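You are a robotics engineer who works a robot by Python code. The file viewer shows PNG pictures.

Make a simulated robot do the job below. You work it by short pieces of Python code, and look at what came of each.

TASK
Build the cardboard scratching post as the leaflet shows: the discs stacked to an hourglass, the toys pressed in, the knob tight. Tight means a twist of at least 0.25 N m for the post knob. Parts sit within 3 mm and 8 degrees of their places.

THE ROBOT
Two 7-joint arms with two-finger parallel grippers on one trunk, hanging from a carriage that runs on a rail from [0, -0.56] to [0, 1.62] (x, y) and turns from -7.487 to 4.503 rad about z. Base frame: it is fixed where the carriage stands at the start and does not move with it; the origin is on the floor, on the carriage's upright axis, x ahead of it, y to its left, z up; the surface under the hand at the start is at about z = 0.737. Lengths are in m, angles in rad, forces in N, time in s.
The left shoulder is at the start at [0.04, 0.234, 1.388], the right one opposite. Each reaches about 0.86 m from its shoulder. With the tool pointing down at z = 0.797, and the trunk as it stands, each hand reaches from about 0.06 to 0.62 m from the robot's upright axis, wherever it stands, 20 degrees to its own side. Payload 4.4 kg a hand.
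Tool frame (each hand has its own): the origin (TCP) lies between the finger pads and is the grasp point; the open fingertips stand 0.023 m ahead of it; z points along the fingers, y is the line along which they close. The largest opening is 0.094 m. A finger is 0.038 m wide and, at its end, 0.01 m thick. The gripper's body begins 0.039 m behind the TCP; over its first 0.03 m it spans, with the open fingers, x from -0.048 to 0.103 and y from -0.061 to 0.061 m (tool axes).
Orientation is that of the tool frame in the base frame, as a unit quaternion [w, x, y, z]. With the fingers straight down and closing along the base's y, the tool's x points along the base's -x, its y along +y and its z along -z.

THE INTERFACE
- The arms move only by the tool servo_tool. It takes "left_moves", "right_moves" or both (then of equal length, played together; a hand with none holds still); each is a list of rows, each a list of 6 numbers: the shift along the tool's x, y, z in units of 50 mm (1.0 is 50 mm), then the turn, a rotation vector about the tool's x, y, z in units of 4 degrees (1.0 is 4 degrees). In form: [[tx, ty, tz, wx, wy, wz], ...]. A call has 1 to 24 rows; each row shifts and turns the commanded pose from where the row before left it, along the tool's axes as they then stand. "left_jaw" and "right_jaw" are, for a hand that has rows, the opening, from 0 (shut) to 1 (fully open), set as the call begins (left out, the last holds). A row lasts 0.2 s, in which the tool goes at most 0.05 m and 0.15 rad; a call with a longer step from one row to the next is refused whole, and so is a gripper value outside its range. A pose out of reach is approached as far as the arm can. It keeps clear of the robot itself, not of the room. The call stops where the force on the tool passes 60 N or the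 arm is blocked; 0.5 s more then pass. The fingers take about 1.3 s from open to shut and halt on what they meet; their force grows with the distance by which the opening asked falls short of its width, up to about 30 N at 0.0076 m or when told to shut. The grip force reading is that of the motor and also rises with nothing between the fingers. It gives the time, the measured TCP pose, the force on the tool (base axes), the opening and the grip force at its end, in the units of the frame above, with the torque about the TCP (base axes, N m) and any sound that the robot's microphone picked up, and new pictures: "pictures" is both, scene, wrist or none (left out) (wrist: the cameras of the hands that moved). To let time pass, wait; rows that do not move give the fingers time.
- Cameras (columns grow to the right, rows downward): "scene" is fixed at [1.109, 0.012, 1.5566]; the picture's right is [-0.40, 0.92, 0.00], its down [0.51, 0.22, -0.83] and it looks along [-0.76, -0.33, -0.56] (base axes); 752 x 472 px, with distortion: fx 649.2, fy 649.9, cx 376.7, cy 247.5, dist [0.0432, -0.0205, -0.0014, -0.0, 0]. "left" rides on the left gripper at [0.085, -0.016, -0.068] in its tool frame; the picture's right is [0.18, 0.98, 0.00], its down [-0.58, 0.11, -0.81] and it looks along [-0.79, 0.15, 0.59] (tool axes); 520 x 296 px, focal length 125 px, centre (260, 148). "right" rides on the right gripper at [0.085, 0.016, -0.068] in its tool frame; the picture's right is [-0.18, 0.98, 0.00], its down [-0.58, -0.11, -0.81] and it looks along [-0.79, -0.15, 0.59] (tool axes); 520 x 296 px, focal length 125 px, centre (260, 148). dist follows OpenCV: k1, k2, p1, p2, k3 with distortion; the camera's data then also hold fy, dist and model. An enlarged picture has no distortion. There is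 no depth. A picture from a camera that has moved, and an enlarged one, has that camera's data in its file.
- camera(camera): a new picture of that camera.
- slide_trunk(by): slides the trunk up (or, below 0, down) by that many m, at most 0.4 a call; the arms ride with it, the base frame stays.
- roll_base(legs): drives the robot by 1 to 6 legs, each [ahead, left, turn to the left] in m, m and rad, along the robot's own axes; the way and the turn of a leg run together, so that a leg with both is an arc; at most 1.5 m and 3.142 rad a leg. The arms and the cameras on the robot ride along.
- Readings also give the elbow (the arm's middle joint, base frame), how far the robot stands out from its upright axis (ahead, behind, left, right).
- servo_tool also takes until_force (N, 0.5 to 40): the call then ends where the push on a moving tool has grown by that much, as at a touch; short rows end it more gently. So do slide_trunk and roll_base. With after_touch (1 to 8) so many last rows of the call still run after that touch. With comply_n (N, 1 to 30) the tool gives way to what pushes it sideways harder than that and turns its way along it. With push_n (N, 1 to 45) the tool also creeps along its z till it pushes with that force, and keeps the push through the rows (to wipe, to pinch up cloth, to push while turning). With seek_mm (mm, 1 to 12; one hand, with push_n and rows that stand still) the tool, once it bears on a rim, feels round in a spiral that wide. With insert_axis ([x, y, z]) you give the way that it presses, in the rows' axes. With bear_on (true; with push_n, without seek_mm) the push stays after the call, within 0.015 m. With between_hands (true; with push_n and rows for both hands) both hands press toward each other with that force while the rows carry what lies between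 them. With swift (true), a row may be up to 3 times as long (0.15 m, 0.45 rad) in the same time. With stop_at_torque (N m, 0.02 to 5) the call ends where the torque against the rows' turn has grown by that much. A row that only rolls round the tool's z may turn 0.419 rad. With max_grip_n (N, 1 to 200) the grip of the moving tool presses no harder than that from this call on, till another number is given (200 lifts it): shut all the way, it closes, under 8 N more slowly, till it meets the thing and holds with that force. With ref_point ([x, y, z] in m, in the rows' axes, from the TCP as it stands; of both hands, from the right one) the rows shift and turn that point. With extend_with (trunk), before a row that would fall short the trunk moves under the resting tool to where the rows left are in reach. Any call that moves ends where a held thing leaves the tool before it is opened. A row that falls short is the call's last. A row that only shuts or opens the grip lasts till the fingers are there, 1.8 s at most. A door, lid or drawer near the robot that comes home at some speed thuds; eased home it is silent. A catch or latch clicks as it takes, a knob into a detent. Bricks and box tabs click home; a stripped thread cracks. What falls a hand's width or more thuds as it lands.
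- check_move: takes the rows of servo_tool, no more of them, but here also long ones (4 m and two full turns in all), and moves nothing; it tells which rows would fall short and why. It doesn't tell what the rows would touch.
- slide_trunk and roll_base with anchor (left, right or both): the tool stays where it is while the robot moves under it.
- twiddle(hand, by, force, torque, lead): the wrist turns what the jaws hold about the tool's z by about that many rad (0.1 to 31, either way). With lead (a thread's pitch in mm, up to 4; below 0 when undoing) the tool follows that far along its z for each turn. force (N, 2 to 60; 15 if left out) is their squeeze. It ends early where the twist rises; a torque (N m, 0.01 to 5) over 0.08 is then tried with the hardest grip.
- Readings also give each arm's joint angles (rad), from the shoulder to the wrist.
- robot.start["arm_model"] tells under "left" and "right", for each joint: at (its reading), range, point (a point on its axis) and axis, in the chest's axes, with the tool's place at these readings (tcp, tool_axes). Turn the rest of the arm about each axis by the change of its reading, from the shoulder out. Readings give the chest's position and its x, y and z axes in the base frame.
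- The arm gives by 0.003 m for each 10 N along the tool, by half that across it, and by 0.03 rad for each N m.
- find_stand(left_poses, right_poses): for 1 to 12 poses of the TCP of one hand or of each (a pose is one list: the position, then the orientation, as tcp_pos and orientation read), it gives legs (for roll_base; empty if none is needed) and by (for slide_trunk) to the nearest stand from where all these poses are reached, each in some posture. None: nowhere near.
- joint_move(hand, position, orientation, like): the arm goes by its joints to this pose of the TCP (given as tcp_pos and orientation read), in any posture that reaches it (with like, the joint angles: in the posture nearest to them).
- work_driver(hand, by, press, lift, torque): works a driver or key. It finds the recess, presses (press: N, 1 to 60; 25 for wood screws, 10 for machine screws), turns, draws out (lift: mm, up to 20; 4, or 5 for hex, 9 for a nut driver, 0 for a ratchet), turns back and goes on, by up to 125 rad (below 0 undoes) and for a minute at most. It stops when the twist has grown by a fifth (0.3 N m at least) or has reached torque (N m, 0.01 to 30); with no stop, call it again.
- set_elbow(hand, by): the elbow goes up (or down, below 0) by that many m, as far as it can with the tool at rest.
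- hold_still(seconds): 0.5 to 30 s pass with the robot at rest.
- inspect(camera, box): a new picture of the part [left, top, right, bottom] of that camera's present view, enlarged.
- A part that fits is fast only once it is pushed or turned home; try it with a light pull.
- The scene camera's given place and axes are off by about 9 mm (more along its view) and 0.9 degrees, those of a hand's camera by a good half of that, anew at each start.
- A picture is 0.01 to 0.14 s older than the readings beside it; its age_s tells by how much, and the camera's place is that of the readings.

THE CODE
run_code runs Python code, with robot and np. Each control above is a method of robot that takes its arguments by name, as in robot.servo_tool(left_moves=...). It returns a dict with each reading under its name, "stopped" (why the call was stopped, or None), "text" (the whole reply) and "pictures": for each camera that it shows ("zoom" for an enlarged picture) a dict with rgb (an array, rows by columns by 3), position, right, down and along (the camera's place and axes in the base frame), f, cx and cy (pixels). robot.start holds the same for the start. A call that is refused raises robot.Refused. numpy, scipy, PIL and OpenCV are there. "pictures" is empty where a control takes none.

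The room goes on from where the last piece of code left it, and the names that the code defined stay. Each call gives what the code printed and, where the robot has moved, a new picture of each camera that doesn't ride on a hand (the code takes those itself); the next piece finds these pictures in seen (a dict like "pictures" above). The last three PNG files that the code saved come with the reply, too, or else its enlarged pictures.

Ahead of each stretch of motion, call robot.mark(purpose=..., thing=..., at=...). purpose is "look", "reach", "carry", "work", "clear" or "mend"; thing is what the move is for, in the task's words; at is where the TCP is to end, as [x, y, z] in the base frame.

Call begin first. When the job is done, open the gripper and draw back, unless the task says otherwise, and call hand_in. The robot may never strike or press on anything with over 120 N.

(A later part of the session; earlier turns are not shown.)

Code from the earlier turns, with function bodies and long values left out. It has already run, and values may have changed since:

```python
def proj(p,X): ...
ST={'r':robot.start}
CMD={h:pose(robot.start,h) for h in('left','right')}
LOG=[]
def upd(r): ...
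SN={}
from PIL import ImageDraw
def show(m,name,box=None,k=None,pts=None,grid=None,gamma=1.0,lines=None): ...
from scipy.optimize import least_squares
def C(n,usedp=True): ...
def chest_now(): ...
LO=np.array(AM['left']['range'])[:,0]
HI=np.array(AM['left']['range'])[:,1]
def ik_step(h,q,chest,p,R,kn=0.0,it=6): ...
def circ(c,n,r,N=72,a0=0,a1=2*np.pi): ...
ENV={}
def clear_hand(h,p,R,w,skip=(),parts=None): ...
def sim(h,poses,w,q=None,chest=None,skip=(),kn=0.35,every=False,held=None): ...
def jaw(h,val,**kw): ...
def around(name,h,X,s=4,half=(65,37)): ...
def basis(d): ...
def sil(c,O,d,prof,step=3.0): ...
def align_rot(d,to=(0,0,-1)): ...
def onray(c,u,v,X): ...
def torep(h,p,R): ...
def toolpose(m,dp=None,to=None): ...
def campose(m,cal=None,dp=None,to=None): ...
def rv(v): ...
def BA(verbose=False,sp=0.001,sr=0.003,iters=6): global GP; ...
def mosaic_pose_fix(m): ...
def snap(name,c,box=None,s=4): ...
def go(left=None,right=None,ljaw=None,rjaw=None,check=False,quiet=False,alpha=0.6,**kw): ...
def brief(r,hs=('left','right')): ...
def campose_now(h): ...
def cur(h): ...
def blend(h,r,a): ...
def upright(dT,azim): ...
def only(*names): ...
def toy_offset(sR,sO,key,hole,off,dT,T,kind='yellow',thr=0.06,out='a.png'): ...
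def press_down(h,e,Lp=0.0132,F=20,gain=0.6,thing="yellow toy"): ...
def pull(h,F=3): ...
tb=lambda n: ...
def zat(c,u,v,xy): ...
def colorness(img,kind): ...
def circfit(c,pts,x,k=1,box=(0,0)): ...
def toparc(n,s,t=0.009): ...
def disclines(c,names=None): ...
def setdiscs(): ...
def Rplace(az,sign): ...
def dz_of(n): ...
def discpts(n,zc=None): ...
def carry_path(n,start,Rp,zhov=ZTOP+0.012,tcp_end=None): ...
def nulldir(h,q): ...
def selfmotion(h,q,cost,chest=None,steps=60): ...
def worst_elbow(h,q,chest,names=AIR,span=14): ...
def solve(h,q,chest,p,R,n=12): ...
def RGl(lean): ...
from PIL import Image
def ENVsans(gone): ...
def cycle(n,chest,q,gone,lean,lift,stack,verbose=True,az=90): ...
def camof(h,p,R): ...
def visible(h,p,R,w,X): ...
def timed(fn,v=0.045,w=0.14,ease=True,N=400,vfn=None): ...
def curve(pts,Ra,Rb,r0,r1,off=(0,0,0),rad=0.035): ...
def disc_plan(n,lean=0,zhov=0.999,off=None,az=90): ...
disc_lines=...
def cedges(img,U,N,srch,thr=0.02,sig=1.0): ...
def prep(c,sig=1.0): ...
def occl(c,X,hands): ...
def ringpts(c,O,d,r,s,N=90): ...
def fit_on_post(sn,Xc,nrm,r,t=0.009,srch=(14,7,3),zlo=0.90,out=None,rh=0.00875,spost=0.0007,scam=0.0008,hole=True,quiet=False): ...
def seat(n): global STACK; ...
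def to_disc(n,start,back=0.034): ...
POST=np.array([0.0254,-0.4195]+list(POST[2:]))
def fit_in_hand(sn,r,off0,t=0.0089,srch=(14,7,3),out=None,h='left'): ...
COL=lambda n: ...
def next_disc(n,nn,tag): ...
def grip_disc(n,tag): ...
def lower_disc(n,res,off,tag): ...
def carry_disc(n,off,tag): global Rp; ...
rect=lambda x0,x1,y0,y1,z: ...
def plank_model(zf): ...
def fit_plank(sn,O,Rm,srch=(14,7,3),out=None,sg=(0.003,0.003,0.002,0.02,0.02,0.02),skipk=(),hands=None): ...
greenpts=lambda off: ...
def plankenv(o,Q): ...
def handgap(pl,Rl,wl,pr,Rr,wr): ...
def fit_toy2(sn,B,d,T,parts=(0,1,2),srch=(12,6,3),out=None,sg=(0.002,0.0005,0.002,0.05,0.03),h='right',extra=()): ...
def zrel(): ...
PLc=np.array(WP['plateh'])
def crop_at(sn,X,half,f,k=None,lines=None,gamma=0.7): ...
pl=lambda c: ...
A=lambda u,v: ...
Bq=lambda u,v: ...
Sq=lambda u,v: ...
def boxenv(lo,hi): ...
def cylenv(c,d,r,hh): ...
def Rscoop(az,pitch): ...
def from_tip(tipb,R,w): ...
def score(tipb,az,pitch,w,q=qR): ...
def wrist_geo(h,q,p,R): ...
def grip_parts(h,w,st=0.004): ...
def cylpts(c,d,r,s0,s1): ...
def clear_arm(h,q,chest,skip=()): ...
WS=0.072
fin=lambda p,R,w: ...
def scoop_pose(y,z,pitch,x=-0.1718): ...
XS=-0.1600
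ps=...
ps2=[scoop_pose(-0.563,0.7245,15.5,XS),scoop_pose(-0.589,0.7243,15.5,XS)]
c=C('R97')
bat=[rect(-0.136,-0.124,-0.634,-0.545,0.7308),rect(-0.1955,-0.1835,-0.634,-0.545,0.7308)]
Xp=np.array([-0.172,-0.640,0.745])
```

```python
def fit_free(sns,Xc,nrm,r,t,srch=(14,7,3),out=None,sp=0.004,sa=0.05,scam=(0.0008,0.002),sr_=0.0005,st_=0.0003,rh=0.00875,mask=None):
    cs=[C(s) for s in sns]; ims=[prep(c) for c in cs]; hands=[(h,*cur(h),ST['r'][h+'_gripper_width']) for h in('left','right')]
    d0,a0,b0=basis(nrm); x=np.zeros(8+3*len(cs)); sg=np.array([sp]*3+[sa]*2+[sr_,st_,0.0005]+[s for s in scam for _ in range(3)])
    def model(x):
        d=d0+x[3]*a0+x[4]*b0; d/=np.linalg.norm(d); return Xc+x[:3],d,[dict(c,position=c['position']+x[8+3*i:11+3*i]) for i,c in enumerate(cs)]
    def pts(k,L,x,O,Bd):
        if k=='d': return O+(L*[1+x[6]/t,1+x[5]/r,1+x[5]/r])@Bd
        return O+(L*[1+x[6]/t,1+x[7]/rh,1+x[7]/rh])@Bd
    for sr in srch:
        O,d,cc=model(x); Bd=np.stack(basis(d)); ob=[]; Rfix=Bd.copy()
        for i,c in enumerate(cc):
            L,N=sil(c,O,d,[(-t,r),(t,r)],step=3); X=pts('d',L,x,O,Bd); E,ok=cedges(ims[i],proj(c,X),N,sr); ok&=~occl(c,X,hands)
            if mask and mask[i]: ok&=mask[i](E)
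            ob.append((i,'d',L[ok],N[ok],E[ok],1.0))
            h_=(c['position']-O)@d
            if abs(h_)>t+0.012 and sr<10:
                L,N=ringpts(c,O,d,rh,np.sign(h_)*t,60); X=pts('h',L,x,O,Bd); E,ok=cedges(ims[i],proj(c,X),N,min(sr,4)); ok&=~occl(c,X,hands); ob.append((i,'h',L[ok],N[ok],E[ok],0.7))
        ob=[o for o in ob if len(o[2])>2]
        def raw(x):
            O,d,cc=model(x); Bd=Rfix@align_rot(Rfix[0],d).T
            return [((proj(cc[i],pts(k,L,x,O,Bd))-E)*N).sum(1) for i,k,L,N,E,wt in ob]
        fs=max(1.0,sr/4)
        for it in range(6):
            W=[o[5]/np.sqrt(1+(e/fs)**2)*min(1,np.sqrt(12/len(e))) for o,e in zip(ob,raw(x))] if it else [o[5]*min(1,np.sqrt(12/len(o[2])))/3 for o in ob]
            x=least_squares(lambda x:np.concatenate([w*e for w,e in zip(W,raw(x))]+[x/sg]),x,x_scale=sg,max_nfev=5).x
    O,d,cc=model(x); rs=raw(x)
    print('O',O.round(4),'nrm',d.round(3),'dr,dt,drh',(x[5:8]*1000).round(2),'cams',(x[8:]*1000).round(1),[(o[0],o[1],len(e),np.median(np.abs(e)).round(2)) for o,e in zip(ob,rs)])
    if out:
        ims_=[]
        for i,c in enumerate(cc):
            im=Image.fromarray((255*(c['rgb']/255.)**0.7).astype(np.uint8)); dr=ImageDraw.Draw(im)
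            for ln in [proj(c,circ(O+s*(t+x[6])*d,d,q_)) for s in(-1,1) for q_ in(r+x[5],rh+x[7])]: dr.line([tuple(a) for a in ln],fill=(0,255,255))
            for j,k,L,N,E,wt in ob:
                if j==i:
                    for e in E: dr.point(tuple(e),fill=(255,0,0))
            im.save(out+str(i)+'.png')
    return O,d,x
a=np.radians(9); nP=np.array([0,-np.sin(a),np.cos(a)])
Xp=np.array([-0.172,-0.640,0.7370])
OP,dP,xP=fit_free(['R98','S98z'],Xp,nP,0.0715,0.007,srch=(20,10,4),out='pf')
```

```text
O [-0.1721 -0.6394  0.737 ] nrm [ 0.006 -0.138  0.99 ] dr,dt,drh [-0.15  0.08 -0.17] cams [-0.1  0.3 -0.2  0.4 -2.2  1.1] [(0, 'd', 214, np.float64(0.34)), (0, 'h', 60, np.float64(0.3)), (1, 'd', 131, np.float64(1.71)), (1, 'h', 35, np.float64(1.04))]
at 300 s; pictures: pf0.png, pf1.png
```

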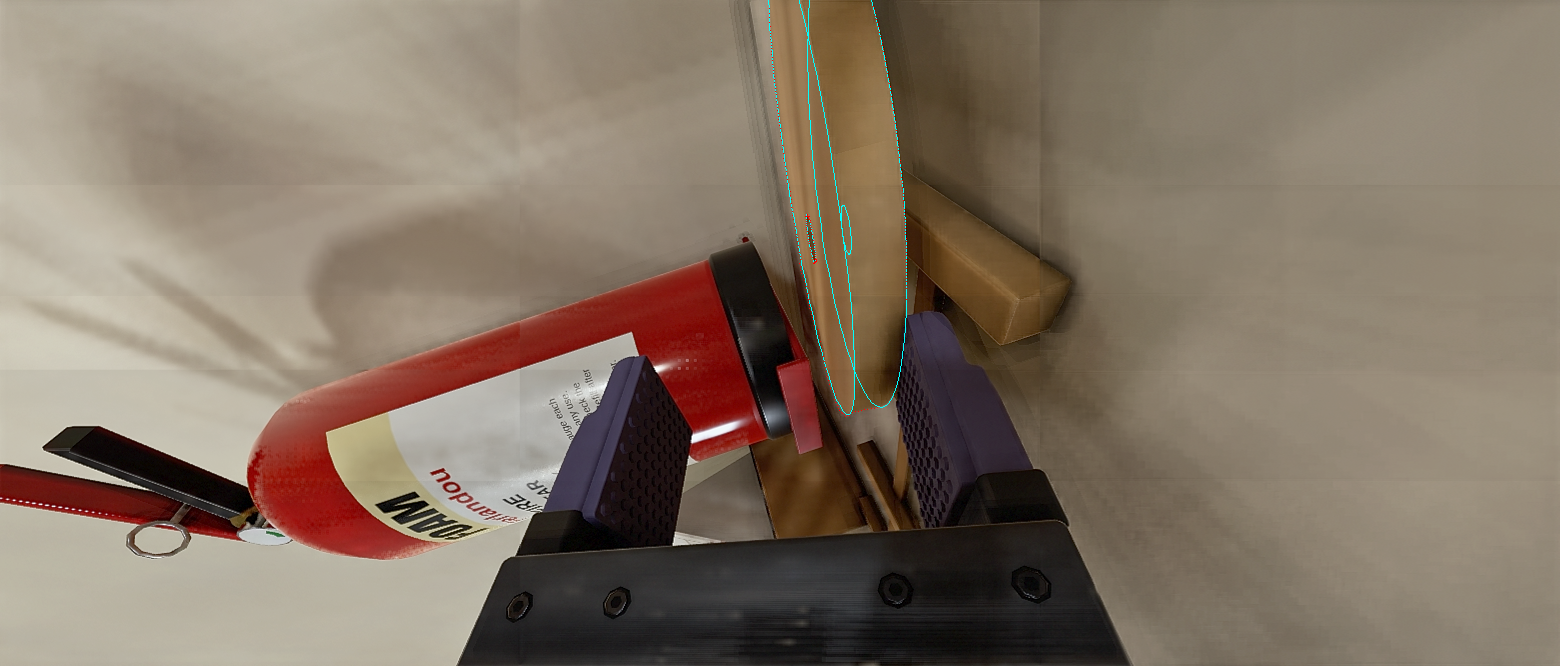

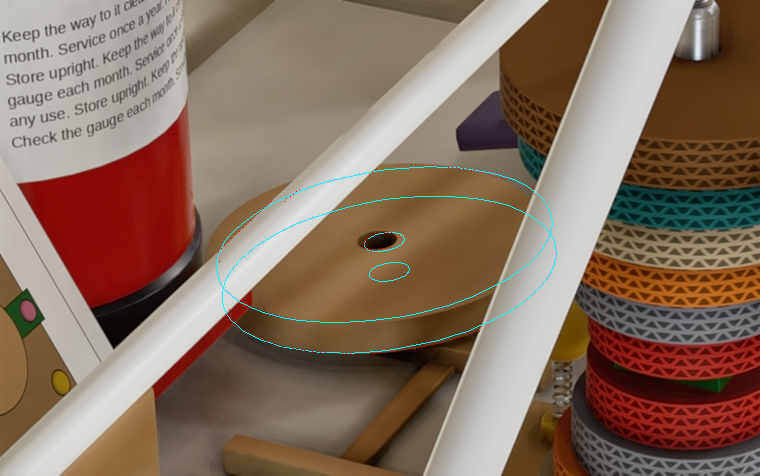

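```python
ps2=[scoop_pose(-0.5665,0.7258,15.5,XS),scoop_pose(-0.578,0.7250,15.5,XS),scoop_pose(-0.590,0.7249,15.5,XS)]
sim('right',ps2,WS,skip=('plate',))
robot.mark(purpose='reach',thing='top plate',at=[float(v) for v in ps2[-1][0]])
r=go(right=ps2,until_force=8,alpha=0.3)
snap('R99','right',None,3); around('S99z','scene',Xp,6,(62,39))
OP,dP,xP=fit_free(['R99','S99z'],OP,dP,0.0714,0.007,srch=(14,7,3),out='pf')
p,R=cur('right'); print('plate in tool',(R.T@(OP-p)).round(4))
```

```text
right 3 rows; ikerr 0.0000 maxdq 0.06 lim 0.50 q [ 0.31  1.   -1.49  1.54 -0.68 -1.43  0.92] elb [-0.339 -0.427  1.092] [(2.1, 'f+', 'stick', 2), (4.5, 'f+', 'bat2', 0), (5.0, 'f+', 'bat1', 0), (6.1, 'f+', 'table', 2), (8.5, 'cam', 'tray', 2), (17.5, 'rack', 'bat2', 2), (17.6, 'body', 'bat1', 2)]
right err mm [ 0.2 -0.6 -0.7] deg [-0.01  0.02  0.11]
t 301.7 stopped: None
  right [-0.1602 -0.5811  0.7745] z [ 0.002 -0.964 -0.268] y [-0.001  0.268 -0.964] F [-0.3, -0.4, 1.4] M [0.02, 0.0, 0.01] w 0.0721 g 0.0 elb [-0.3299, -0.4408, 1.1] q [0.405, 1.004, -1.637, 1.541, -0.627, -1.464, 0.962]
O [-0.1699 -0.6395  0.7379] nrm [-0.    -0.161  0.987] dr,dt,drh [ 0.25  0.14 -0.37] cams [ 0.  -0.  -0.1 -0.7  0.2  0.6] [(0, 'd', 249, np.float64(0.22)), (1, 'd', 140, np.float64(0.24)), (1, 'h', 60, np.float64(0.18))]
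plate in tool [0.0103 0.0198 0.0665]
at 302 s; pictures: scene, pf0.png, pf1.png
```

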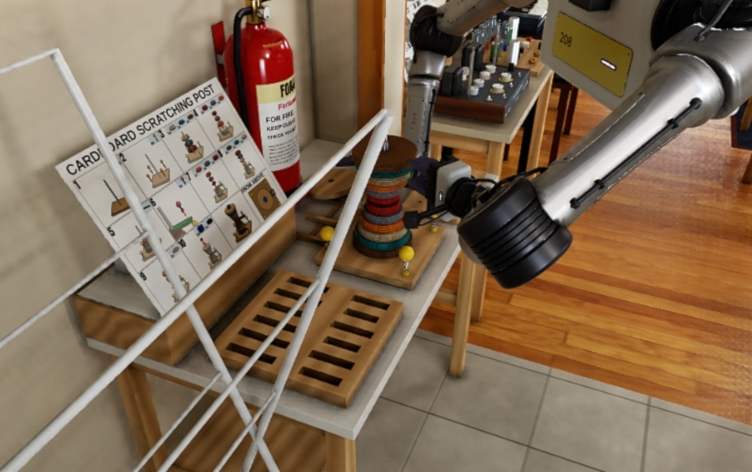

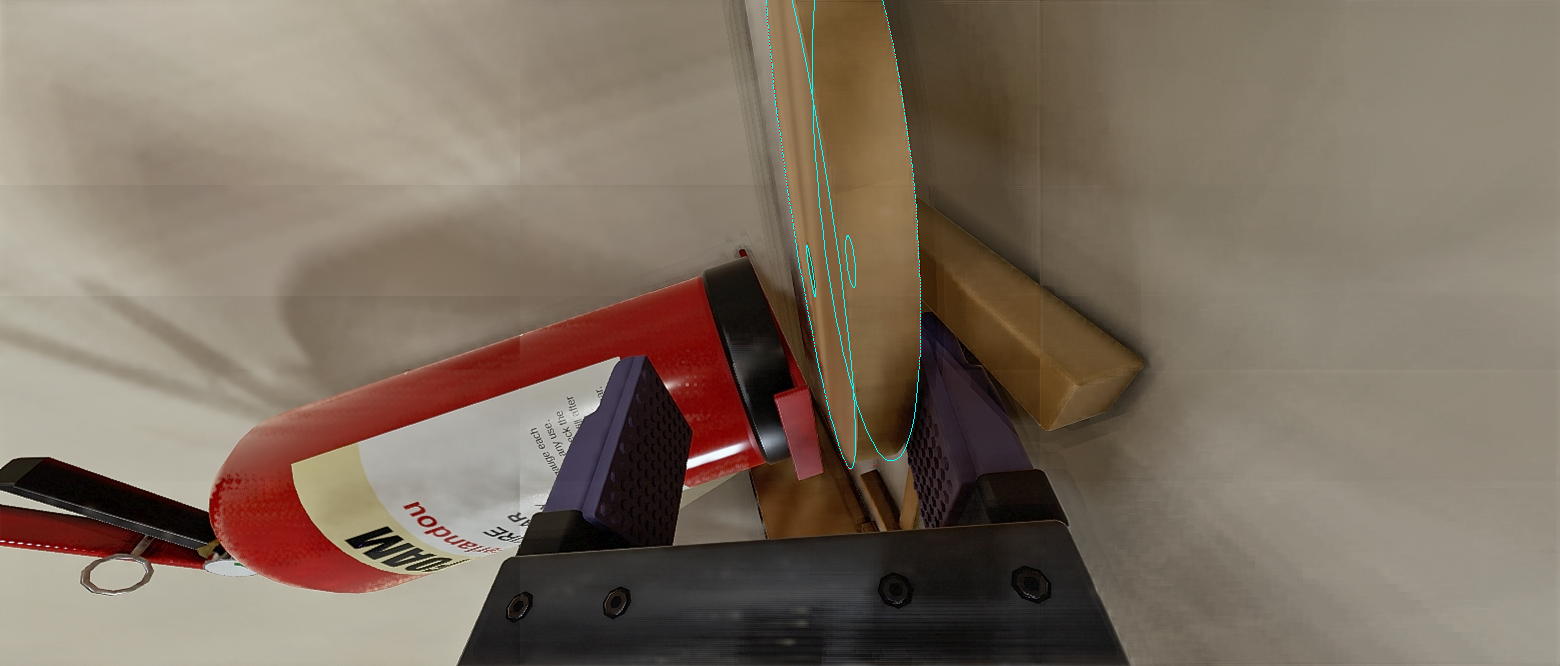

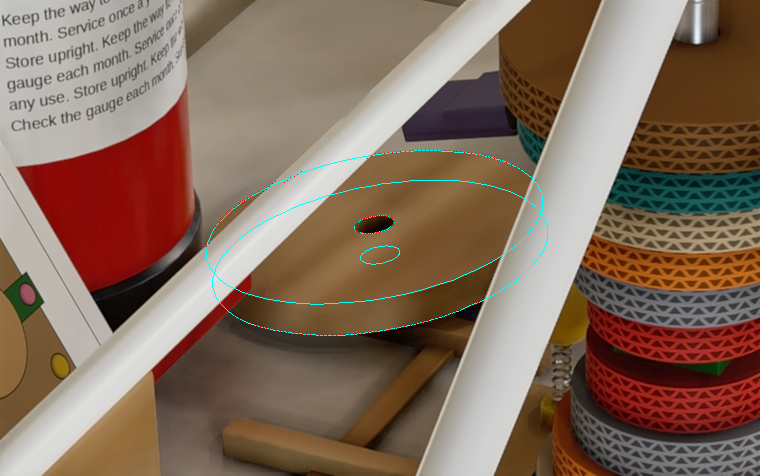

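```python
r=jaw('right',0.0,max_grip_n=200)
snap('R100','right',None,3); around('S100z','scene',Xp+[0,0,0.015],6,(62,39))
p,R=cur('right')
OP,dP,xP=fit_free(['R100','S100z'],p+R@[0.0103,0,0.0665],-R[:,1],0.0715,0.007,srch=(20,10,4),out='pf')
print('plate in tool',(R.T@(OP-p)).round(4),(R.T@dP).round(3))
```

```text
t 303.1 stopped: None
  right [-0.1589 -0.5795  0.7727] z [ 0.001 -0.963 -0.27 ] y [ 0.     0.27  -0.963] F [0.1, -0.3, -0.1] M [0.08, -0.02, 0.01] w 0.0138 g 29.9 elb [-0.3289, -0.4394, 1.098] q [0.403, 1.004, -1.637, 1.543, -0.625, -1.464, 0.962]
O [-0.1705 -0.647   0.7545] nrm [ 0.002 -0.265  0.964] dr,dt,drh [ 0.09 -0.01 -0.31] cams [ 0.1  0.1 -0.  -0.4  0.3  0.3] [(0, 'd', 204, np.float64(0.13)), (1, 'd', 157, np.float64(0.24)), (1, 'h', 60, np.float64(0.3))]
plate in tool [ 0.011  -0.0004  0.0701] [-0.003 -1.    -0.006]
at 303 s; pictures: scene, pf0.png, pf1.png
```

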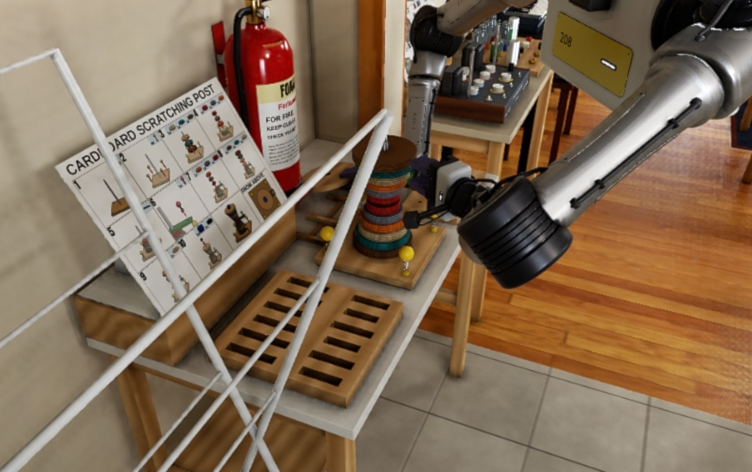

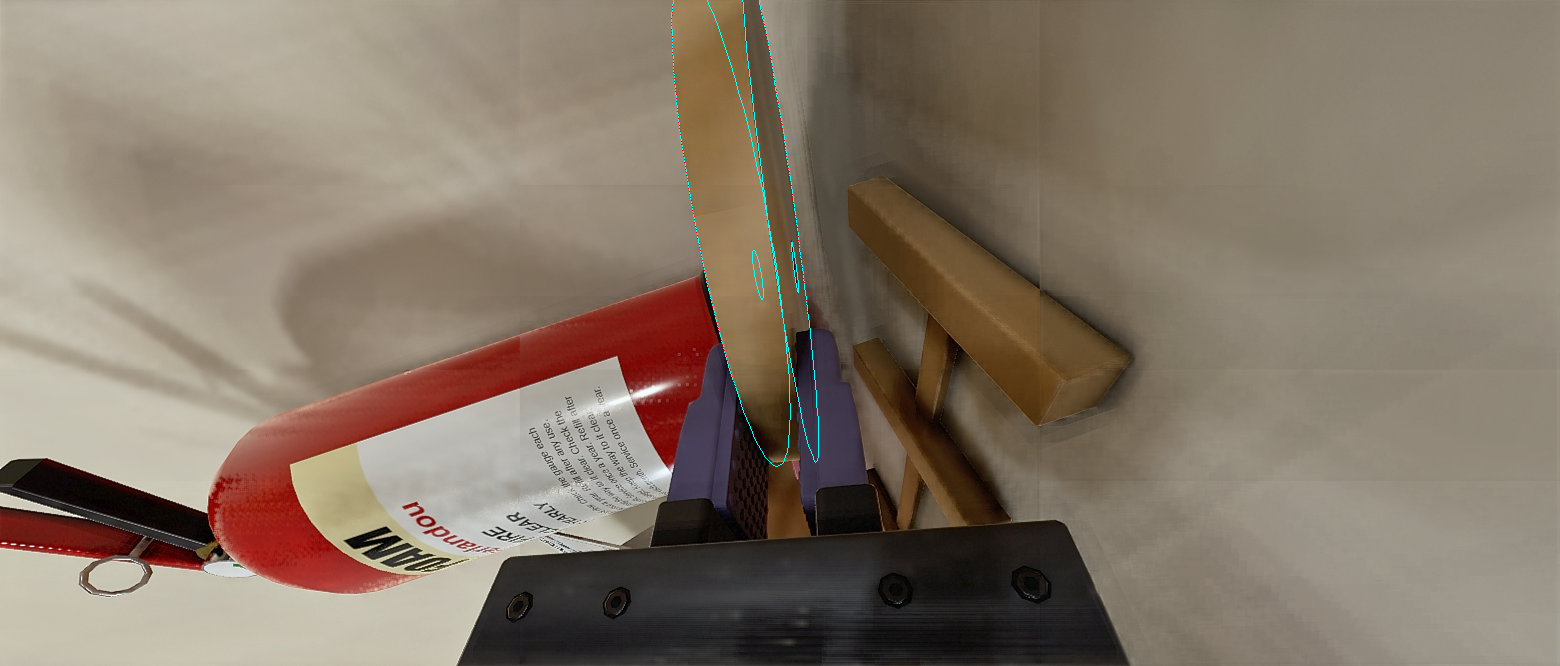

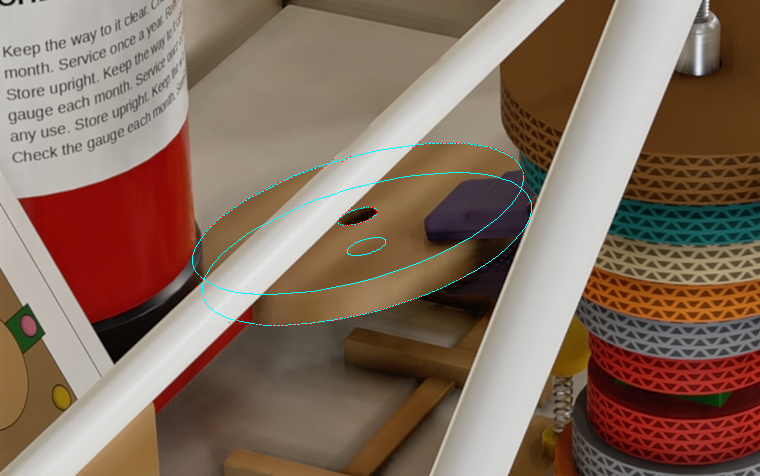

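```python
OFFP=np.array([0.011,0.0,0.0701])
th=np.linspace(0,2*np.pi,48,endpoint=False)
heldP=np.concatenate([OFFP+np.stack([rr*np.cos(th),np.full(48,s),rr*np.sin(th)],1) for rr in(0.0716,0.05) for s in(-0.007,0.007)])
p,R=cur('right'); c0=p+R@OFFP
print(list(ENV.keys()))
for az in (100,105,112,120):
    Rb=Rplace(az,-1)
    goal=np.array([POST[0],POST[1],1.0190])
    fn=curve([c0,c0+[-0.012,0.012,0.05],[-0.185,-0.60,0.93],[-0.13,-0.55,1.035],[-0.02,-0.45,1.040],goal+[0,0,0.012],goal],R,Rb,0.04,0.05,OFFP,rad=0.04)
    ps=timed(fn,0.035,0.10)
    print(az); q=sim('right',ps,0.014,skip=('plate',),held=heldP)
```

```text
['table', 'pboard', 'base', 'post', 'tray', 'plate', 'rack', 'stand', 'wall', 'ext', 'leaflet', 'airer1', 'airer2', 'airer3', 'knob', 'washer', 'TBL', 'TBR', 'TFL', 'table2', 'TFR', 's_brown2', 's_teal1', 's_tan1', 's_orange2', 's_grey1', 's_red1', 'garm', 'pinkon', 's_red2', 's_grey2', 's_orange1', 's_tan2', 's_teal2', 'lip', 'bat1', 'bat2', 'stick', 's_brown1']
100
right 16 rows; ikerr 0.0163 maxdq 0.15 lim 0.02 q [ 0.07  0.67 -1.28  2.36 -1.37 -1.89 -0.17] elb [-0.294 -0.339  0.998] [(11.7, 'held', 'ext', 0), (11.9, 'held', 'lip', 0), (20.8, 'wrist', 'garm', 1), (23.2, 'body', 's_brown1', 12), (25.3, 'cam', 'tray', 0), (27.8, 'held', 'post', 13), (28.3, 'held', 'table', 0)]
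105
right 16 rows; ikerr 0.0188 maxdq 0.13 lim 0.02 q [ 0.18  0.75 -1.42  2.39 -1.33 -1.92 -0.1 ] elb [-0.297 -0.373  1.019] [(11.7, 'held', 'ext', 0), (11.9, 'held', 'lip', 0), (20.9, 'wrist', 'garm', 0), (23.3, 'body', 's_brown1', 12), (25.2, 'cam', 'tray', 0), (27.8, 'held', 'post', 13), (28.2, 'held', 'table', 0)]
112
right 16 rows; ikerr 0.0235 maxdq 0.13 lim 0.03 q [ 0.33  0.84 -1.64  2.42 -1.29 -1.93  0.  ] elb [-0.298 -0.413  1.05 ] [(11.7, 'held', 'ext', 0), (11.8, 'held', 'lip', 0), (21.0, 'wrist', 'garm', 0), (25.1, 'cam', 'tray', 0), (27.9, 'held', 'post', 13), (28.1, 'held', 'table', 0), (30.2, 'f+', 's_brown1', 15)]
120
right 16 rows; ikerr 0.0112 maxdq 0.13 lim 0.03 q [ 0.15  0.95 -1.47  2.45 -1.33 -1.67  0.06] elb [-0.348 -0.395  1.069] [(11.6, 'held', 'ext', 0), (11.8, 'held', 'lip', 0), (21.0, 'wrist', 'garm', 0), (24.9, 'cam', 'tray', 0), (27.9, 'held', 'table', 0), (28.0, 'held', 'post', 13), (30.2, 'f+', 's_brown1', 15)]
at 303 s; pictures: none, as the robot has not moved
```

```python
print(LO,HI)
Rb=Rplace(108,-1)
fn=curve([c0,c0+[-0.012,0.012,0.05],[-0.185,-0.60,0.93],[-0.13,-0.55,1.035],[-0.02,-0.45,1.040],goal+[0,0,0.012],goal],R,Rb,0.04,0.05,OFFP,rad=0.04)
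ps=timed(fn,0.035,0.10)
q=sim('right',ps,0.014,skip=('plate',),held=heldP,every=True)
go(right=ps,check=True);
print(chest_now())
```

```text
[-1.1519 -0.4014 -2.5656  0.0349 -2.8623 -2.0071 -3.002 ] [2.9671 2.5656 2.5656 2.5133 2.8623 2.0071 3.002 ]
0 [-0.164 -0.575  0.792] [ 0.37  1.05 -1.58  1.62 -0.64 -1.47  0.93] [-0.343 -0.437  1.109] 0.0 [(0.012, 'held', 'ext'), (0.012, 'held', 'lip')]
1 [-0.17  -0.567  0.824] [ 0.33  1.13 -1.54  1.75 -0.66 -1.51  0.88] [-0.363 -0.437  1.13 ] 0.0 [(0.021, 'held', 'ext'), (0.021, 'wrist', 'garm')]
2 [-0.174 -0.557  0.855] [ 0.3   1.19 -1.5   1.87 -0.7  -1.54  0.84] [-0.381 -0.435  1.15 ] 0.0 [(0.028, 'held', 'ext'), (0.035, 'wrist', 'pinkon')]
3 [-0.176 -0.548  0.887] [ 0.26  1.26 -1.46  1.98 -0.73 -1.57  0.81] [-0.395 -0.434  1.17 ] 0.0 [(0.035, 'held', 'ext'), (0.05, 'wrist', 'pinkon')]
4 [-0.178 -0.538  0.919] [ 0.23  1.32 -1.43  2.08 -0.77 -1.6   0.77] [-0.407 -0.433  1.191] 0.0 [(0.041, 'held', 'ext'), (0.058, 'box', 'pinkon')]
5 [-0.174 -0.526  0.949] [ 0.2   1.37 -1.41  2.18 -0.8  -1.63  0.73] [-0.415 -0.432  1.208] 0.0 [(0.045, 'held', 'ext'), (0.066, 'box', 'pinkon')]
6 [-0.164 -0.512  0.978] [ 0.18  1.4  -1.38  2.28 -0.84 -1.67  0.68] [-0.419 -0.431  1.218] 0.0 [(0.047, 'held', 'ext'), (0.069, 'body', 'pinkon')]
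7 [-0.151 -0.498  1.005] [ 0.17  1.42 -1.36  2.37 -0.87 -1.7   0.61] [-0.421 -0.431  1.224] 0.0 [(0.05, 'held', 'ext'), (0.074, 'box', 's_brown1')]
8 [-0.135 -0.482  1.029] [ 0.16  1.41 -1.34  2.45 -0.92 -1.74  0.52] [-0.421 -0.43   1.221] 0.0 [(0.056, 'held', 'ext'), (0.057, 'box', 's_brown1')]
9 [-0.114 -0.46   1.041] [ 0.24  1.33 -1.44  2.45 -1.   -1.79  0.45] [-0.408 -0.433  1.194] 0.0134 [(0.057, 'box', 's_brown1'), (0.057, 'body', 's_brown1')]
10 [-0.09  -0.437  1.041] [ 0.32  1.23 -1.55  2.45 -1.08 -1.86  0.36] [-0.386 -0.438  1.162] 0.0173 [(0.039, 'body', 's_brown1'), (0.045, 'body', 's_teal2')]
11 [-0.066 -0.414  1.041] [ 0.38  1.12 -1.64  2.45 -1.14 -1.93  0.27] [-0.359 -0.441  1.131] 0.0179 [(0.028, 'body', 's_brown1'), (0.042, 'held', 'post')]
12 [-0.042 -0.391  1.04 ] [ 0.4   1.01 -1.68  2.45 -1.21 -1.99  0.16] [-0.332 -0.438  1.101] 0.0154 [(0.026, 'body', 's_brown1'), (0.028, 'held', 'post')]
13 [-0.016 -0.37   1.037] [ 0.35  0.92 -1.63  2.49 -1.26 -1.98  0.02] [-0.316 -0.424  1.073] 0.0 [(0.028, 'held', 'post'), (0.034, 'body', 's_brown1')]
14 [ 0.011 -0.352  1.03 ] [ 0.3   0.81 -1.57  2.44 -1.29 -1.97 -0.07] [-0.293 -0.404  1.04 ] 0.0 [(0.039, 'f+', 's_brown1'), (0.04, 'f+', 'post')]
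15 [ 0.014 -0.35   1.019] [ 0.24  0.79 -1.51  2.41 -1.31 -1.92 -0.06] [-0.298 -0.39   1.032] 0.0 [(0.03, 'f+', 's_brown1'), (0.039, 'f+', 'post')]
right 16 rows; ikerr 0.0210 maxdq 0.14 lim 0.02 q [ 0.24  0.79 -1.51  2.41 -1.31 -1.92 -0.06] elb [-0.298 -0.39   1.032] [(11.7, 'held', 'ext', 0), (11.9, 'held', 'lip', 0), (20.9, 'wrist', 'garm', 0), (25.2, 'cam', 'tray', 0), (26.4, 'body', 's_brown1', 12), (27.8, 'held', 'post', 13), (28.1, 'held', 'table', 0)]
right hand would fall short: row 12 (row 12: joint 4 at its end (1 is at the shoulder); short by 0.034 m and 0.035 rad; another posture of the arm reaches the last pose; with extend_with the robot looks for a place from which the rows are in reach)
(array([0.0003, 0.0001, 1.3087]), array([[ 0.64  ,  0.7684,  0.    ],
       [-0.7684,  0.64  , -0.0001],
       [-0.0001,  0.0001,  1.    ]]))
at 303 s; pictures: scene
```

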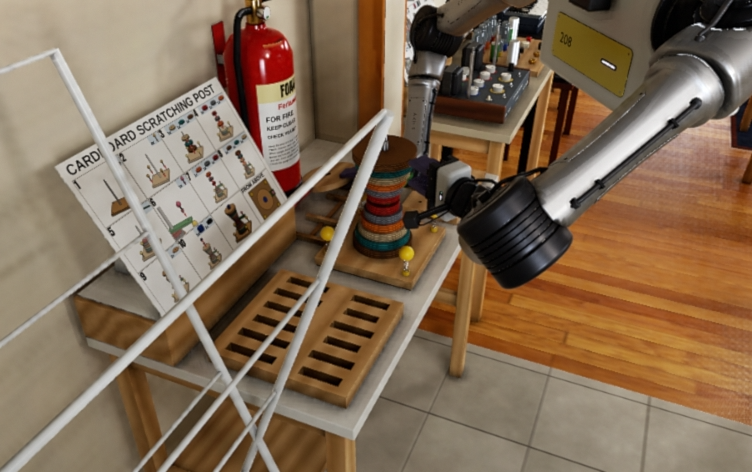

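```python
ch=chest_now(); print(ST['r']['left_joint angles'],ST['r']['left_elbow'])
for dz in (0.08,0.11,0.14):
    ch2=(ch[0]+[0,0,dz],ch[1]); print('--- dz',dz)
    # left anchored
    ql=np.array(ST['r']['left_joint angles']); pl,Rl=cur('left')
    for k in np.linspace(0,1,8)[1:]:
        ql,ep,er,pts=ik_step('left',ql,(ch[0]+[0,0,dz*k],ch[1]),pl,Rl,0.35)
    sim('left',[(pl,Rl)],0.0285,q=ql,chest=ch2)
    c1=c0+[0,0,dz]
    for az in (105,115):
        Rb=Rplace(az,-1)
        fn=curve([c1,[-0.178,-0.605,max(0.95,c1[2]+0.06)],[-0.125,-0.545,1.035],[-0.02,-0.45,1.038],goal+[0,0,0.012],goal],R,Rb,0.02,0.05,OFFP,rad=0.04)
        ps=timed(fn,0.035,0.10)
        q=sim('right',ps,0.014,chest=ch2,skip=('plate',),held=heldP)
        print('   gap',min(handgap(pl,Rl,0.0285,pp,RR,0.014) for pp,RR in ps[-4:]).round(3))
```

```text
[1.138, 0.3, -2.213, 2.023, -1.131, -0.897, 0.541] [0.4791, -0.0756, 1.1386]
--- dz 0.08
left 1 rows; ikerr 0.0000 maxdq 0.04 lim 0.73 q [ 0.63  0.42 -1.75  1.78 -1.59 -0.46  0.64] elb [0.432 0.043 1.098] [(63.2, 'f+', 's_brown1', 0), (63.3, 'f-', 's_brown1', 0), (69.2, 'f+', 's_teal2', 0), (69.3, 'f-', 's_teal2', 0), (75.2, 'f+', 's_tan2', 0), (75.3, 'f-', 's_tan2', 0), (163.0, 'neck', 's_brown1', 0)]
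right 14 rows; ikerr 0.0000 maxdq 0.12 lim 0.18 q [-0.01  0.69 -1.26  2.14 -1.37 -1.75  0.1 ] elb [-0.317 -0.323  1.082] [(10.2, 'held', 'ext', 0), (18.7, 'wrist', 'pinkon', 0), (23.0, 'body', 's_brown1', 10), (26.7, 'held', 'post', 10), (30.2, 'f+', 's_brown1', 13), (33.2, 'f+', 'post', 11), (38.2, 'body', 's_teal2', 11)]
   gap 0.044
right 13 rows; ikerr 0.0000 maxdq 0.13 lim 0.24 q [-0.01  0.81 -1.32  2.18 -1.38 -1.62  0.19] elb [-0.343 -0.346  1.109] [(10.6, 'held', 'ext', 0), (19.6, 'wrist', 'pinkon', 0), (26.1, 'held', 'post', 10), (30.2, 'f+', 's_brown1', 12), (34.2, 'body', 's_brown1', 9), (38.7, 'f+', 'post', 10), (40.1, 'neck', 'pinkon', 0)]
   gap 0.065
--- dz 0.11
left 1 rows; ikerr 0.0000 maxdq 0.03 lim 0.76 q [ 0.63  0.39 -1.81  1.68 -1.71 -0.53  0.78] elb [0.425 0.034 1.126] [(63.2, 'f+', 's_brown1', 0), (63.3, 'f-', 's_brown1', 0), (69.2, 'f+', 's_teal2', 0), (69.3, 'f-', 's_teal2', 0), (75.2, 'f+', 's_tan2', 0), (75.3, 'f-', 's_tan2', 0), (163.0, 'neck', 's_brown1', 0)]
right 13 rows; ikerr 0.0000 maxdq 0.13 lim 0.19 q [-0.01  0.67 -1.28  2.04 -1.36 -1.74  0.18] elb [-0.311 -0.321  1.107] [(11.8, 'held', 'ext', 0), (22.8, 'body', 's_brown1', 9), (26.7, 'held', 'post', 10), (30.2, 'f+', 's_brown1', 12), (33.1, 'f+', 'post', 10), (37.7, 'wrist', 'pinkon', 0), (37.9, 'body', 's_teal2', 10)]
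   gap 0.044
right 13 rows; ikerr 0.0000 maxdq 0.12 lim 0.31 q [-0.02  0.78 -1.31  2.08 -1.39 -1.6   0.26] elb [-0.339 -0.338  1.132] [(11.7, 'held', 'ext', 0), (26.8, 'held', 'post', 9), (30.2, 'f+', 's_brown1', 12), (34.1, 'body', 's_brown1', 9), (37.4, 'wrist', 'pinkon', 0), (38.7, 'f+', 'post', 10), (40.2, 'body', 's_teal2', 9)]
   gap 0.065
--- dz 0.14
left 1 rows; ikerr 0.0000 maxdq 0.02 lim 0.70 q [ 0.63  0.35 -1.86  1.57 -1.8  -0.59  0.9 ] elb [0.415 0.024 1.152] [(63.2, 'f+', 's_brown1', 0), (63.3, 'f-', 's_brown1', 0), (69.2, 'f+', 's_teal2', 0), (69.3, 'f-', 's_teal2', 0), (75.2, 'f+', 's_tan2', 0), (75.3, 'f-', 's_tan2', 0), (163.0, 'neck', 's_brown1', 0)]
right 12 rows; ikerr 0.0000 maxdq 0.12 lim 0.20 q [ 0.01  0.65 -1.31  1.94 -1.36 -1.74  0.26] elb [-0.304 -0.318  1.132] [(14.0, 'held', 'ext', 0), (22.6, 'body', 's_brown1', 8), (26.4, 'held', 'post', 9), (30.2, 'f+', 's_brown1', 11), (32.9, 'f+', 'post', 9), (37.5, 'body', 's_teal2', 9), (42.7, 'held', 's_brown1', 11)]
   gap 0.044
right 12 rows; ikerr 0.0000 maxdq 0.12 lim 0.31 q [-0.01  0.75 -1.34  1.97 -1.4  -1.6   0.33] elb [-0.33  -0.335  1.155] [(13.8, 'held', 'ext', 0), (26.7, 'held', 'post', 9), (30.2, 'f+', 's_brown1', 11), (33.9, 'body', 's_brown1', 8), (38.7, 'f+', 'post', 9), (40.5, 'body', 's_teal2', 8), (42.7, 'held', 's_brown1', 11)]
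   gap 0.065
at 303 s; pictures: none, as the robot has not moved
```

```python
p,R=cur('right'); qr=np.array(ST['r']['right_joint angles']); parts=grip_parts('right',0.014); parts['held']=heldP; worst={}
for dz in np.linspace(0,0.11,12):
    for d,a,b in clear_hand('right',p+[0,0,dz],R,0.014,('plate',),parts)+clear_arm('right',qr,(ch[0]+[0,0,dz],ch[1]),('plate',)):
        if d<worst.get((a,b),(9,))[0]: worst[(a,b)]=(d,dz)
print([(round(d*1000,1),a,b,round(z,2)) for (a,b),(d,z) in sorted(worst.items(),key=lambda x:x[1][0])[:8]])
assert min(d for d,z in worst.values())>0.004
robot.mark(purpose='carry',thing='top plate',at=[float(v) for v in goal-Rplace(112,-1)@OFFP])
r=upd(robot.slide_trunk(by=0.11,anchor='left')); LOG.append(r['text']); brief(r)
for h in('left','right'): CMD[h]=cur(h)
print(r['text'][:300]); print(chest_now()[0])
snap('R101','right',None,3); p,R=cur('right'); around('S101z','scene',p+R@OFFP,6,(62,39))
OP,dP,xP=fit_free(['R101','S101z'],p+R@OFFP,-R[:,1],0.0715,0.007,srch=(14,7,3),out='pf')
print('plate in tool',(R.T@(OP-p)).round(4),(R.T@dP).round(3))
```

```text
[(5.4, 'held', 'ext', np.float64(0.01)), (5.6, 'held', 'lip', np.float64(0.0)), (6.4, 'cam', 'tray', np.float64(0.0)), (9.3, 'held', 'table', np.float64(0.0)), (9.8, 'wrist', 'garm', np.float64(0.04)), (14.9, 'wrist', 'pinkon', np.float64(0.09)), (17.5, 'body', 'bat2', np.float64(0.0)), (17.5, 'body', 'bat1', np.float64(0.0))]
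t 305.4 stopped: None
  left [ 0.1214 -0.3018  0.9847] z [-0.497 -0.868 -0.002] y [-0.    -0.003  1.   ] F [-0.1, -1.0, 0.3] M [-0.01, 0.01, -0.02] w 0.0285 g 0.0 elb [0.441, -0.0642, 1.1898] q [0.963, 0.232, -2.274, 1.686, -1.4, -0.92, 0.789]
  right [-0.16   -0.5789  0.8855] z [ 0.001 -0.963 -0.27 ] y [ 0.     0.27  -0.963] F [0.2, 0.1, -0.9] M [0.08, -0.03, 0.01] w 0.0138 g 29.9 elb [-0.3293, -0.4415, 1.2093] q [0.424, 1.009, -1.665, 1.553, -0.614, -1.473, 0.965]
clock: 305.4
left_tcp_pos: [0.1213, -0.302, 0.9853]
left_orientation: [0.682, 0.685, -0.181, -0.182]
left_wrist_force: [-0.1, -1.0, 0.3]
left_moment: [-0.01, 0.01, -0.02]
left_gripper_width: 0.0285
left_gripper_force: 0.0
left_joint angles: [0.963, 0.232, -2.274, 1.686, -1.4, -0.92, 0.789]
left_elbo
[0.0003 0.0006 1.4166]
O [-0.1695 -0.6475  0.8647] nrm [ 0.001 -0.268  0.963] dr,dt,drh [ 0.    0.   -0.37] cams [-0.   0.   0.1  0.   0.2 -0.2] [(0, 'd', 208, np.float64(0.06)), (1, 'd', 173, np.float64(0.19)), (1, 'h', 60, np.float64(0.24))]
plate in tool [0.0102 0.0006 0.0717] [-0.002 -1.    -0.003]
at 305 s; pictures: scene, pf0.png, pf1.png
```

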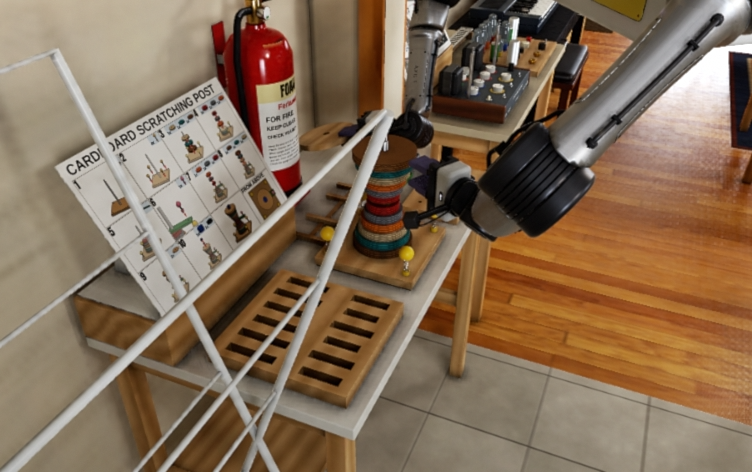

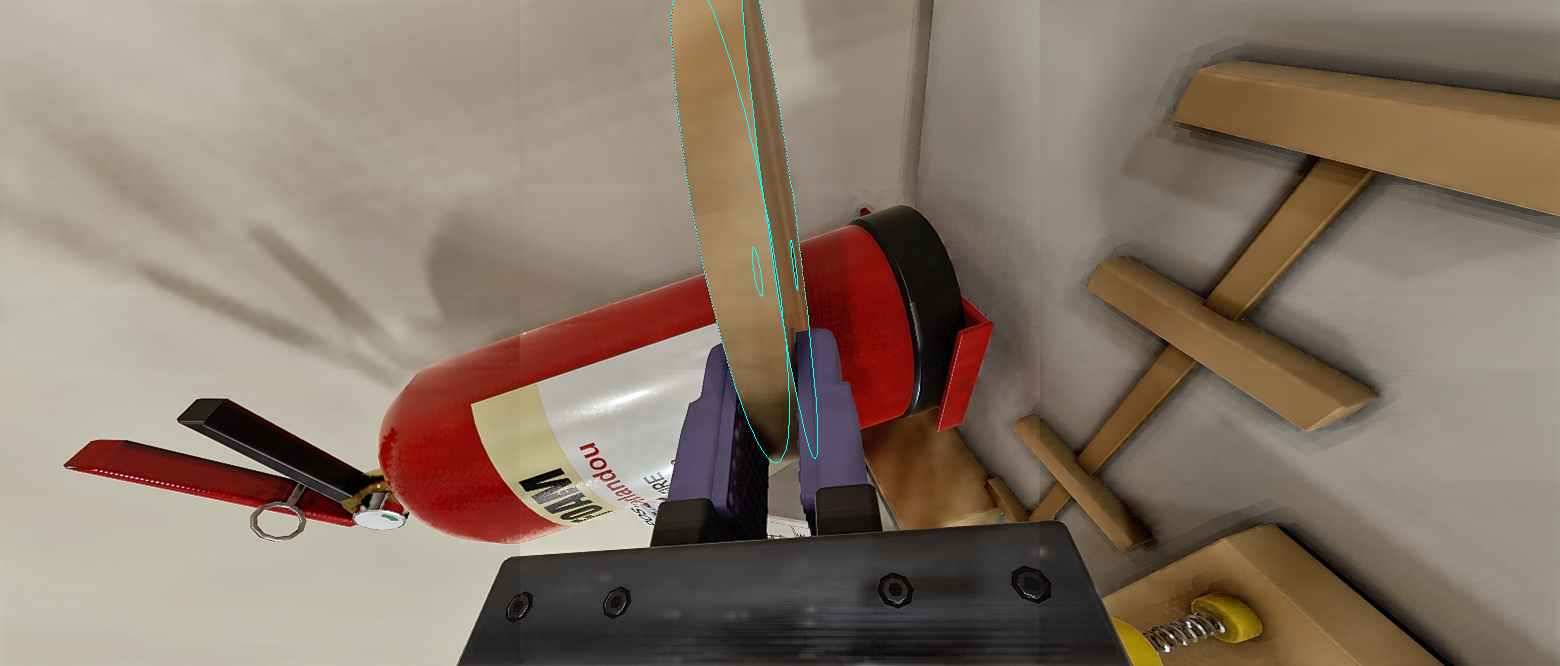

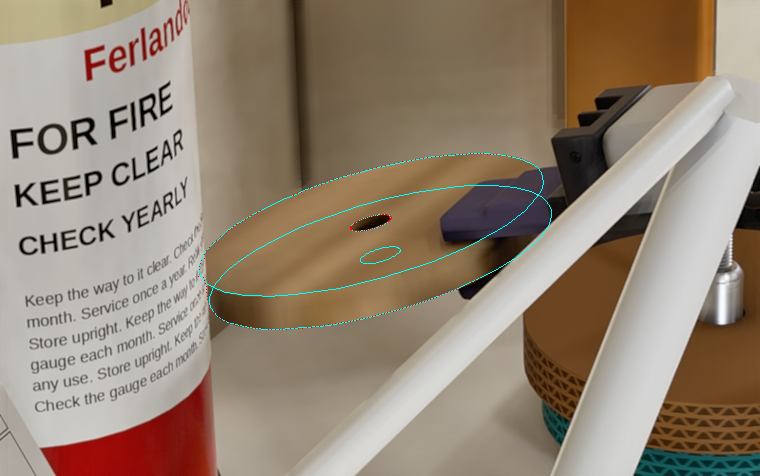

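```python
r=upd(robot.camera(camera='right')) if False else None
pt,Rt=toolpose(SN['R101']); print('in tool by snap pose',(Rt.T@(OP-pt)).round(4), 'cur-snap',((cur('right')[0]-pt)*1000).round(1))
OFFP=(Rt.T@(OP-pt))*[1,0,1]
heldP=np.concatenate([OFFP+np.stack([rr*np.cos(th),np.full(48,s),rr*np.sin(th)],1) for rr in(0.0716,0.05) for s in(-0.007,0.007)])
p,R=CMD['right']; c1=p+R@OFFP; Rb=Rplace(112,-1); goal=np.array([POST[0],POST[1],1.0190])
fn=curve([c1,[-0.180,-0.61,0.95],[-0.125,-0.545,1.036],[-0.02,-0.45,1.038],goal+[0,0,0.012],goal],R,Rb,0.02,0.05,OFFP,rad=0.04)
ps=timed(fn,0.03,0.09)
q=sim('right',ps,0.014,skip=('plate',),held=heldP)
pl,Rl=cur('left'); print('gap',min(handgap(pl,Rl,0.0285,pp,RR,0.014) for pp,RR in ps[-5:]).round(3))
rr=go(right=ps,check=True)
```

```text
in tool by snap pose [ 0.0107 -0.0003  0.0718] cur-snap [-0.5 -0.3  0.8]
right 15 rows; ikerr 0.0000 maxdq 0.11 lim 0.28 q [-0.05  0.75 -1.27  2.08 -1.4  -1.62  0.22] elb [-0.336 -0.326  1.121] [(10.0, 'held', 'ext', 0), (27.3, 'held', 'post', 11), (30.2, 'f+', 's_brown1', 14), (32.4, 'body', 's_brown1', 10), (36.9, 'wrist', 'pinkon', 0), (39.2, 'f+', 'post', 12), (39.5, 'body', 's_teal2', 11)]
gap 0.06
every row is in reach
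at 305 s; pictures: scene
```

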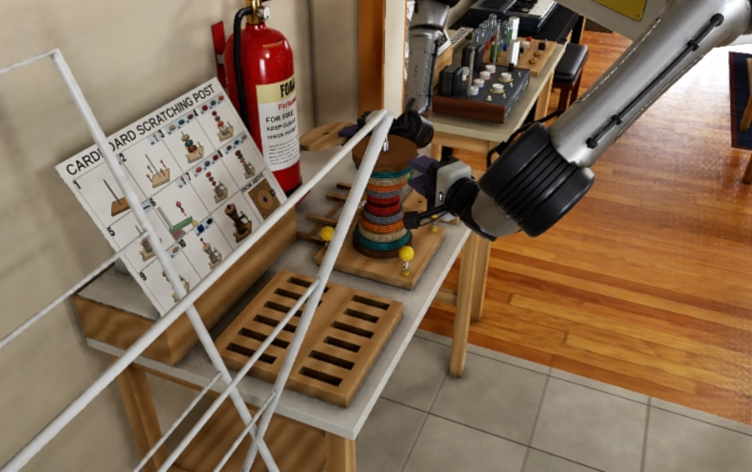

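```python
r=go(right=ps)
snap('L102','left',[40,0,440,222],3); snap('R102','right',[130,0,390,222],4); around('S102z','scene',goal,6,(62,39))
p,R=cur('right')
O,d,P,x=fit_on_post(['L102','R102'],p+R@OFFP,-R[:,1],0.0716,t=0.007,zlo=0.9705,out='f.png',rh=0.0084)
show('S102z','b.png',gamma=0.8,lines=disc_lines(C('S102z'),O,0.0716,d,0.007))
pt,Rt=toolpose(SN['R102']); print('in tool',(Rt.T@(O-pt)).round(4))
```

```text
right err mm [-1.2 -0.3 -1. ] deg [-0.34 -0.16  0.03]
t 308.8 stopped: None
  right [ 0.0084 -0.35    1.018 ] z [ 0.374 -0.927  0.007] y [ 0.003 -0.007 -1.   ] F [-0.6, 0.2, -1.8] M [0.08, 0.05, 0.0] w 0.0138 g 30.3 elb [-0.3181, -0.3512, 1.129] q [0.084, 0.766, -1.433, 2.068, -1.353, -1.73, 0.253]
disc-post mm [-0.43 -0.81] z 1.0187 nrm [-0.002  0.006  1.   ] shift [ 0.2 -0.8  0.2] post [-0.5 -0.3] dr,dt,drh,drp [ 0.1   0.   -0.07 -0.41] cams [ 0.1  0.1  0.2  0.5  0.3 -0.2]
    [(0, 'd', 9, np.float64(0.08)), (0, 'd', 103, np.float64(0.22)), (0, 'h', 60, np.float64(0.19)), (0, 'p', 14, np.float64(0.57)), (1, 'd', 286, np.float64(0.21)), (1, 'p', 37, np.float64(0.18))]
b.png box [0, 0, 760, 476] k 1.8421
in tool [ 0.01   -0.0002  0.0736]
at 309 s; pictures: scene, b.png
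```

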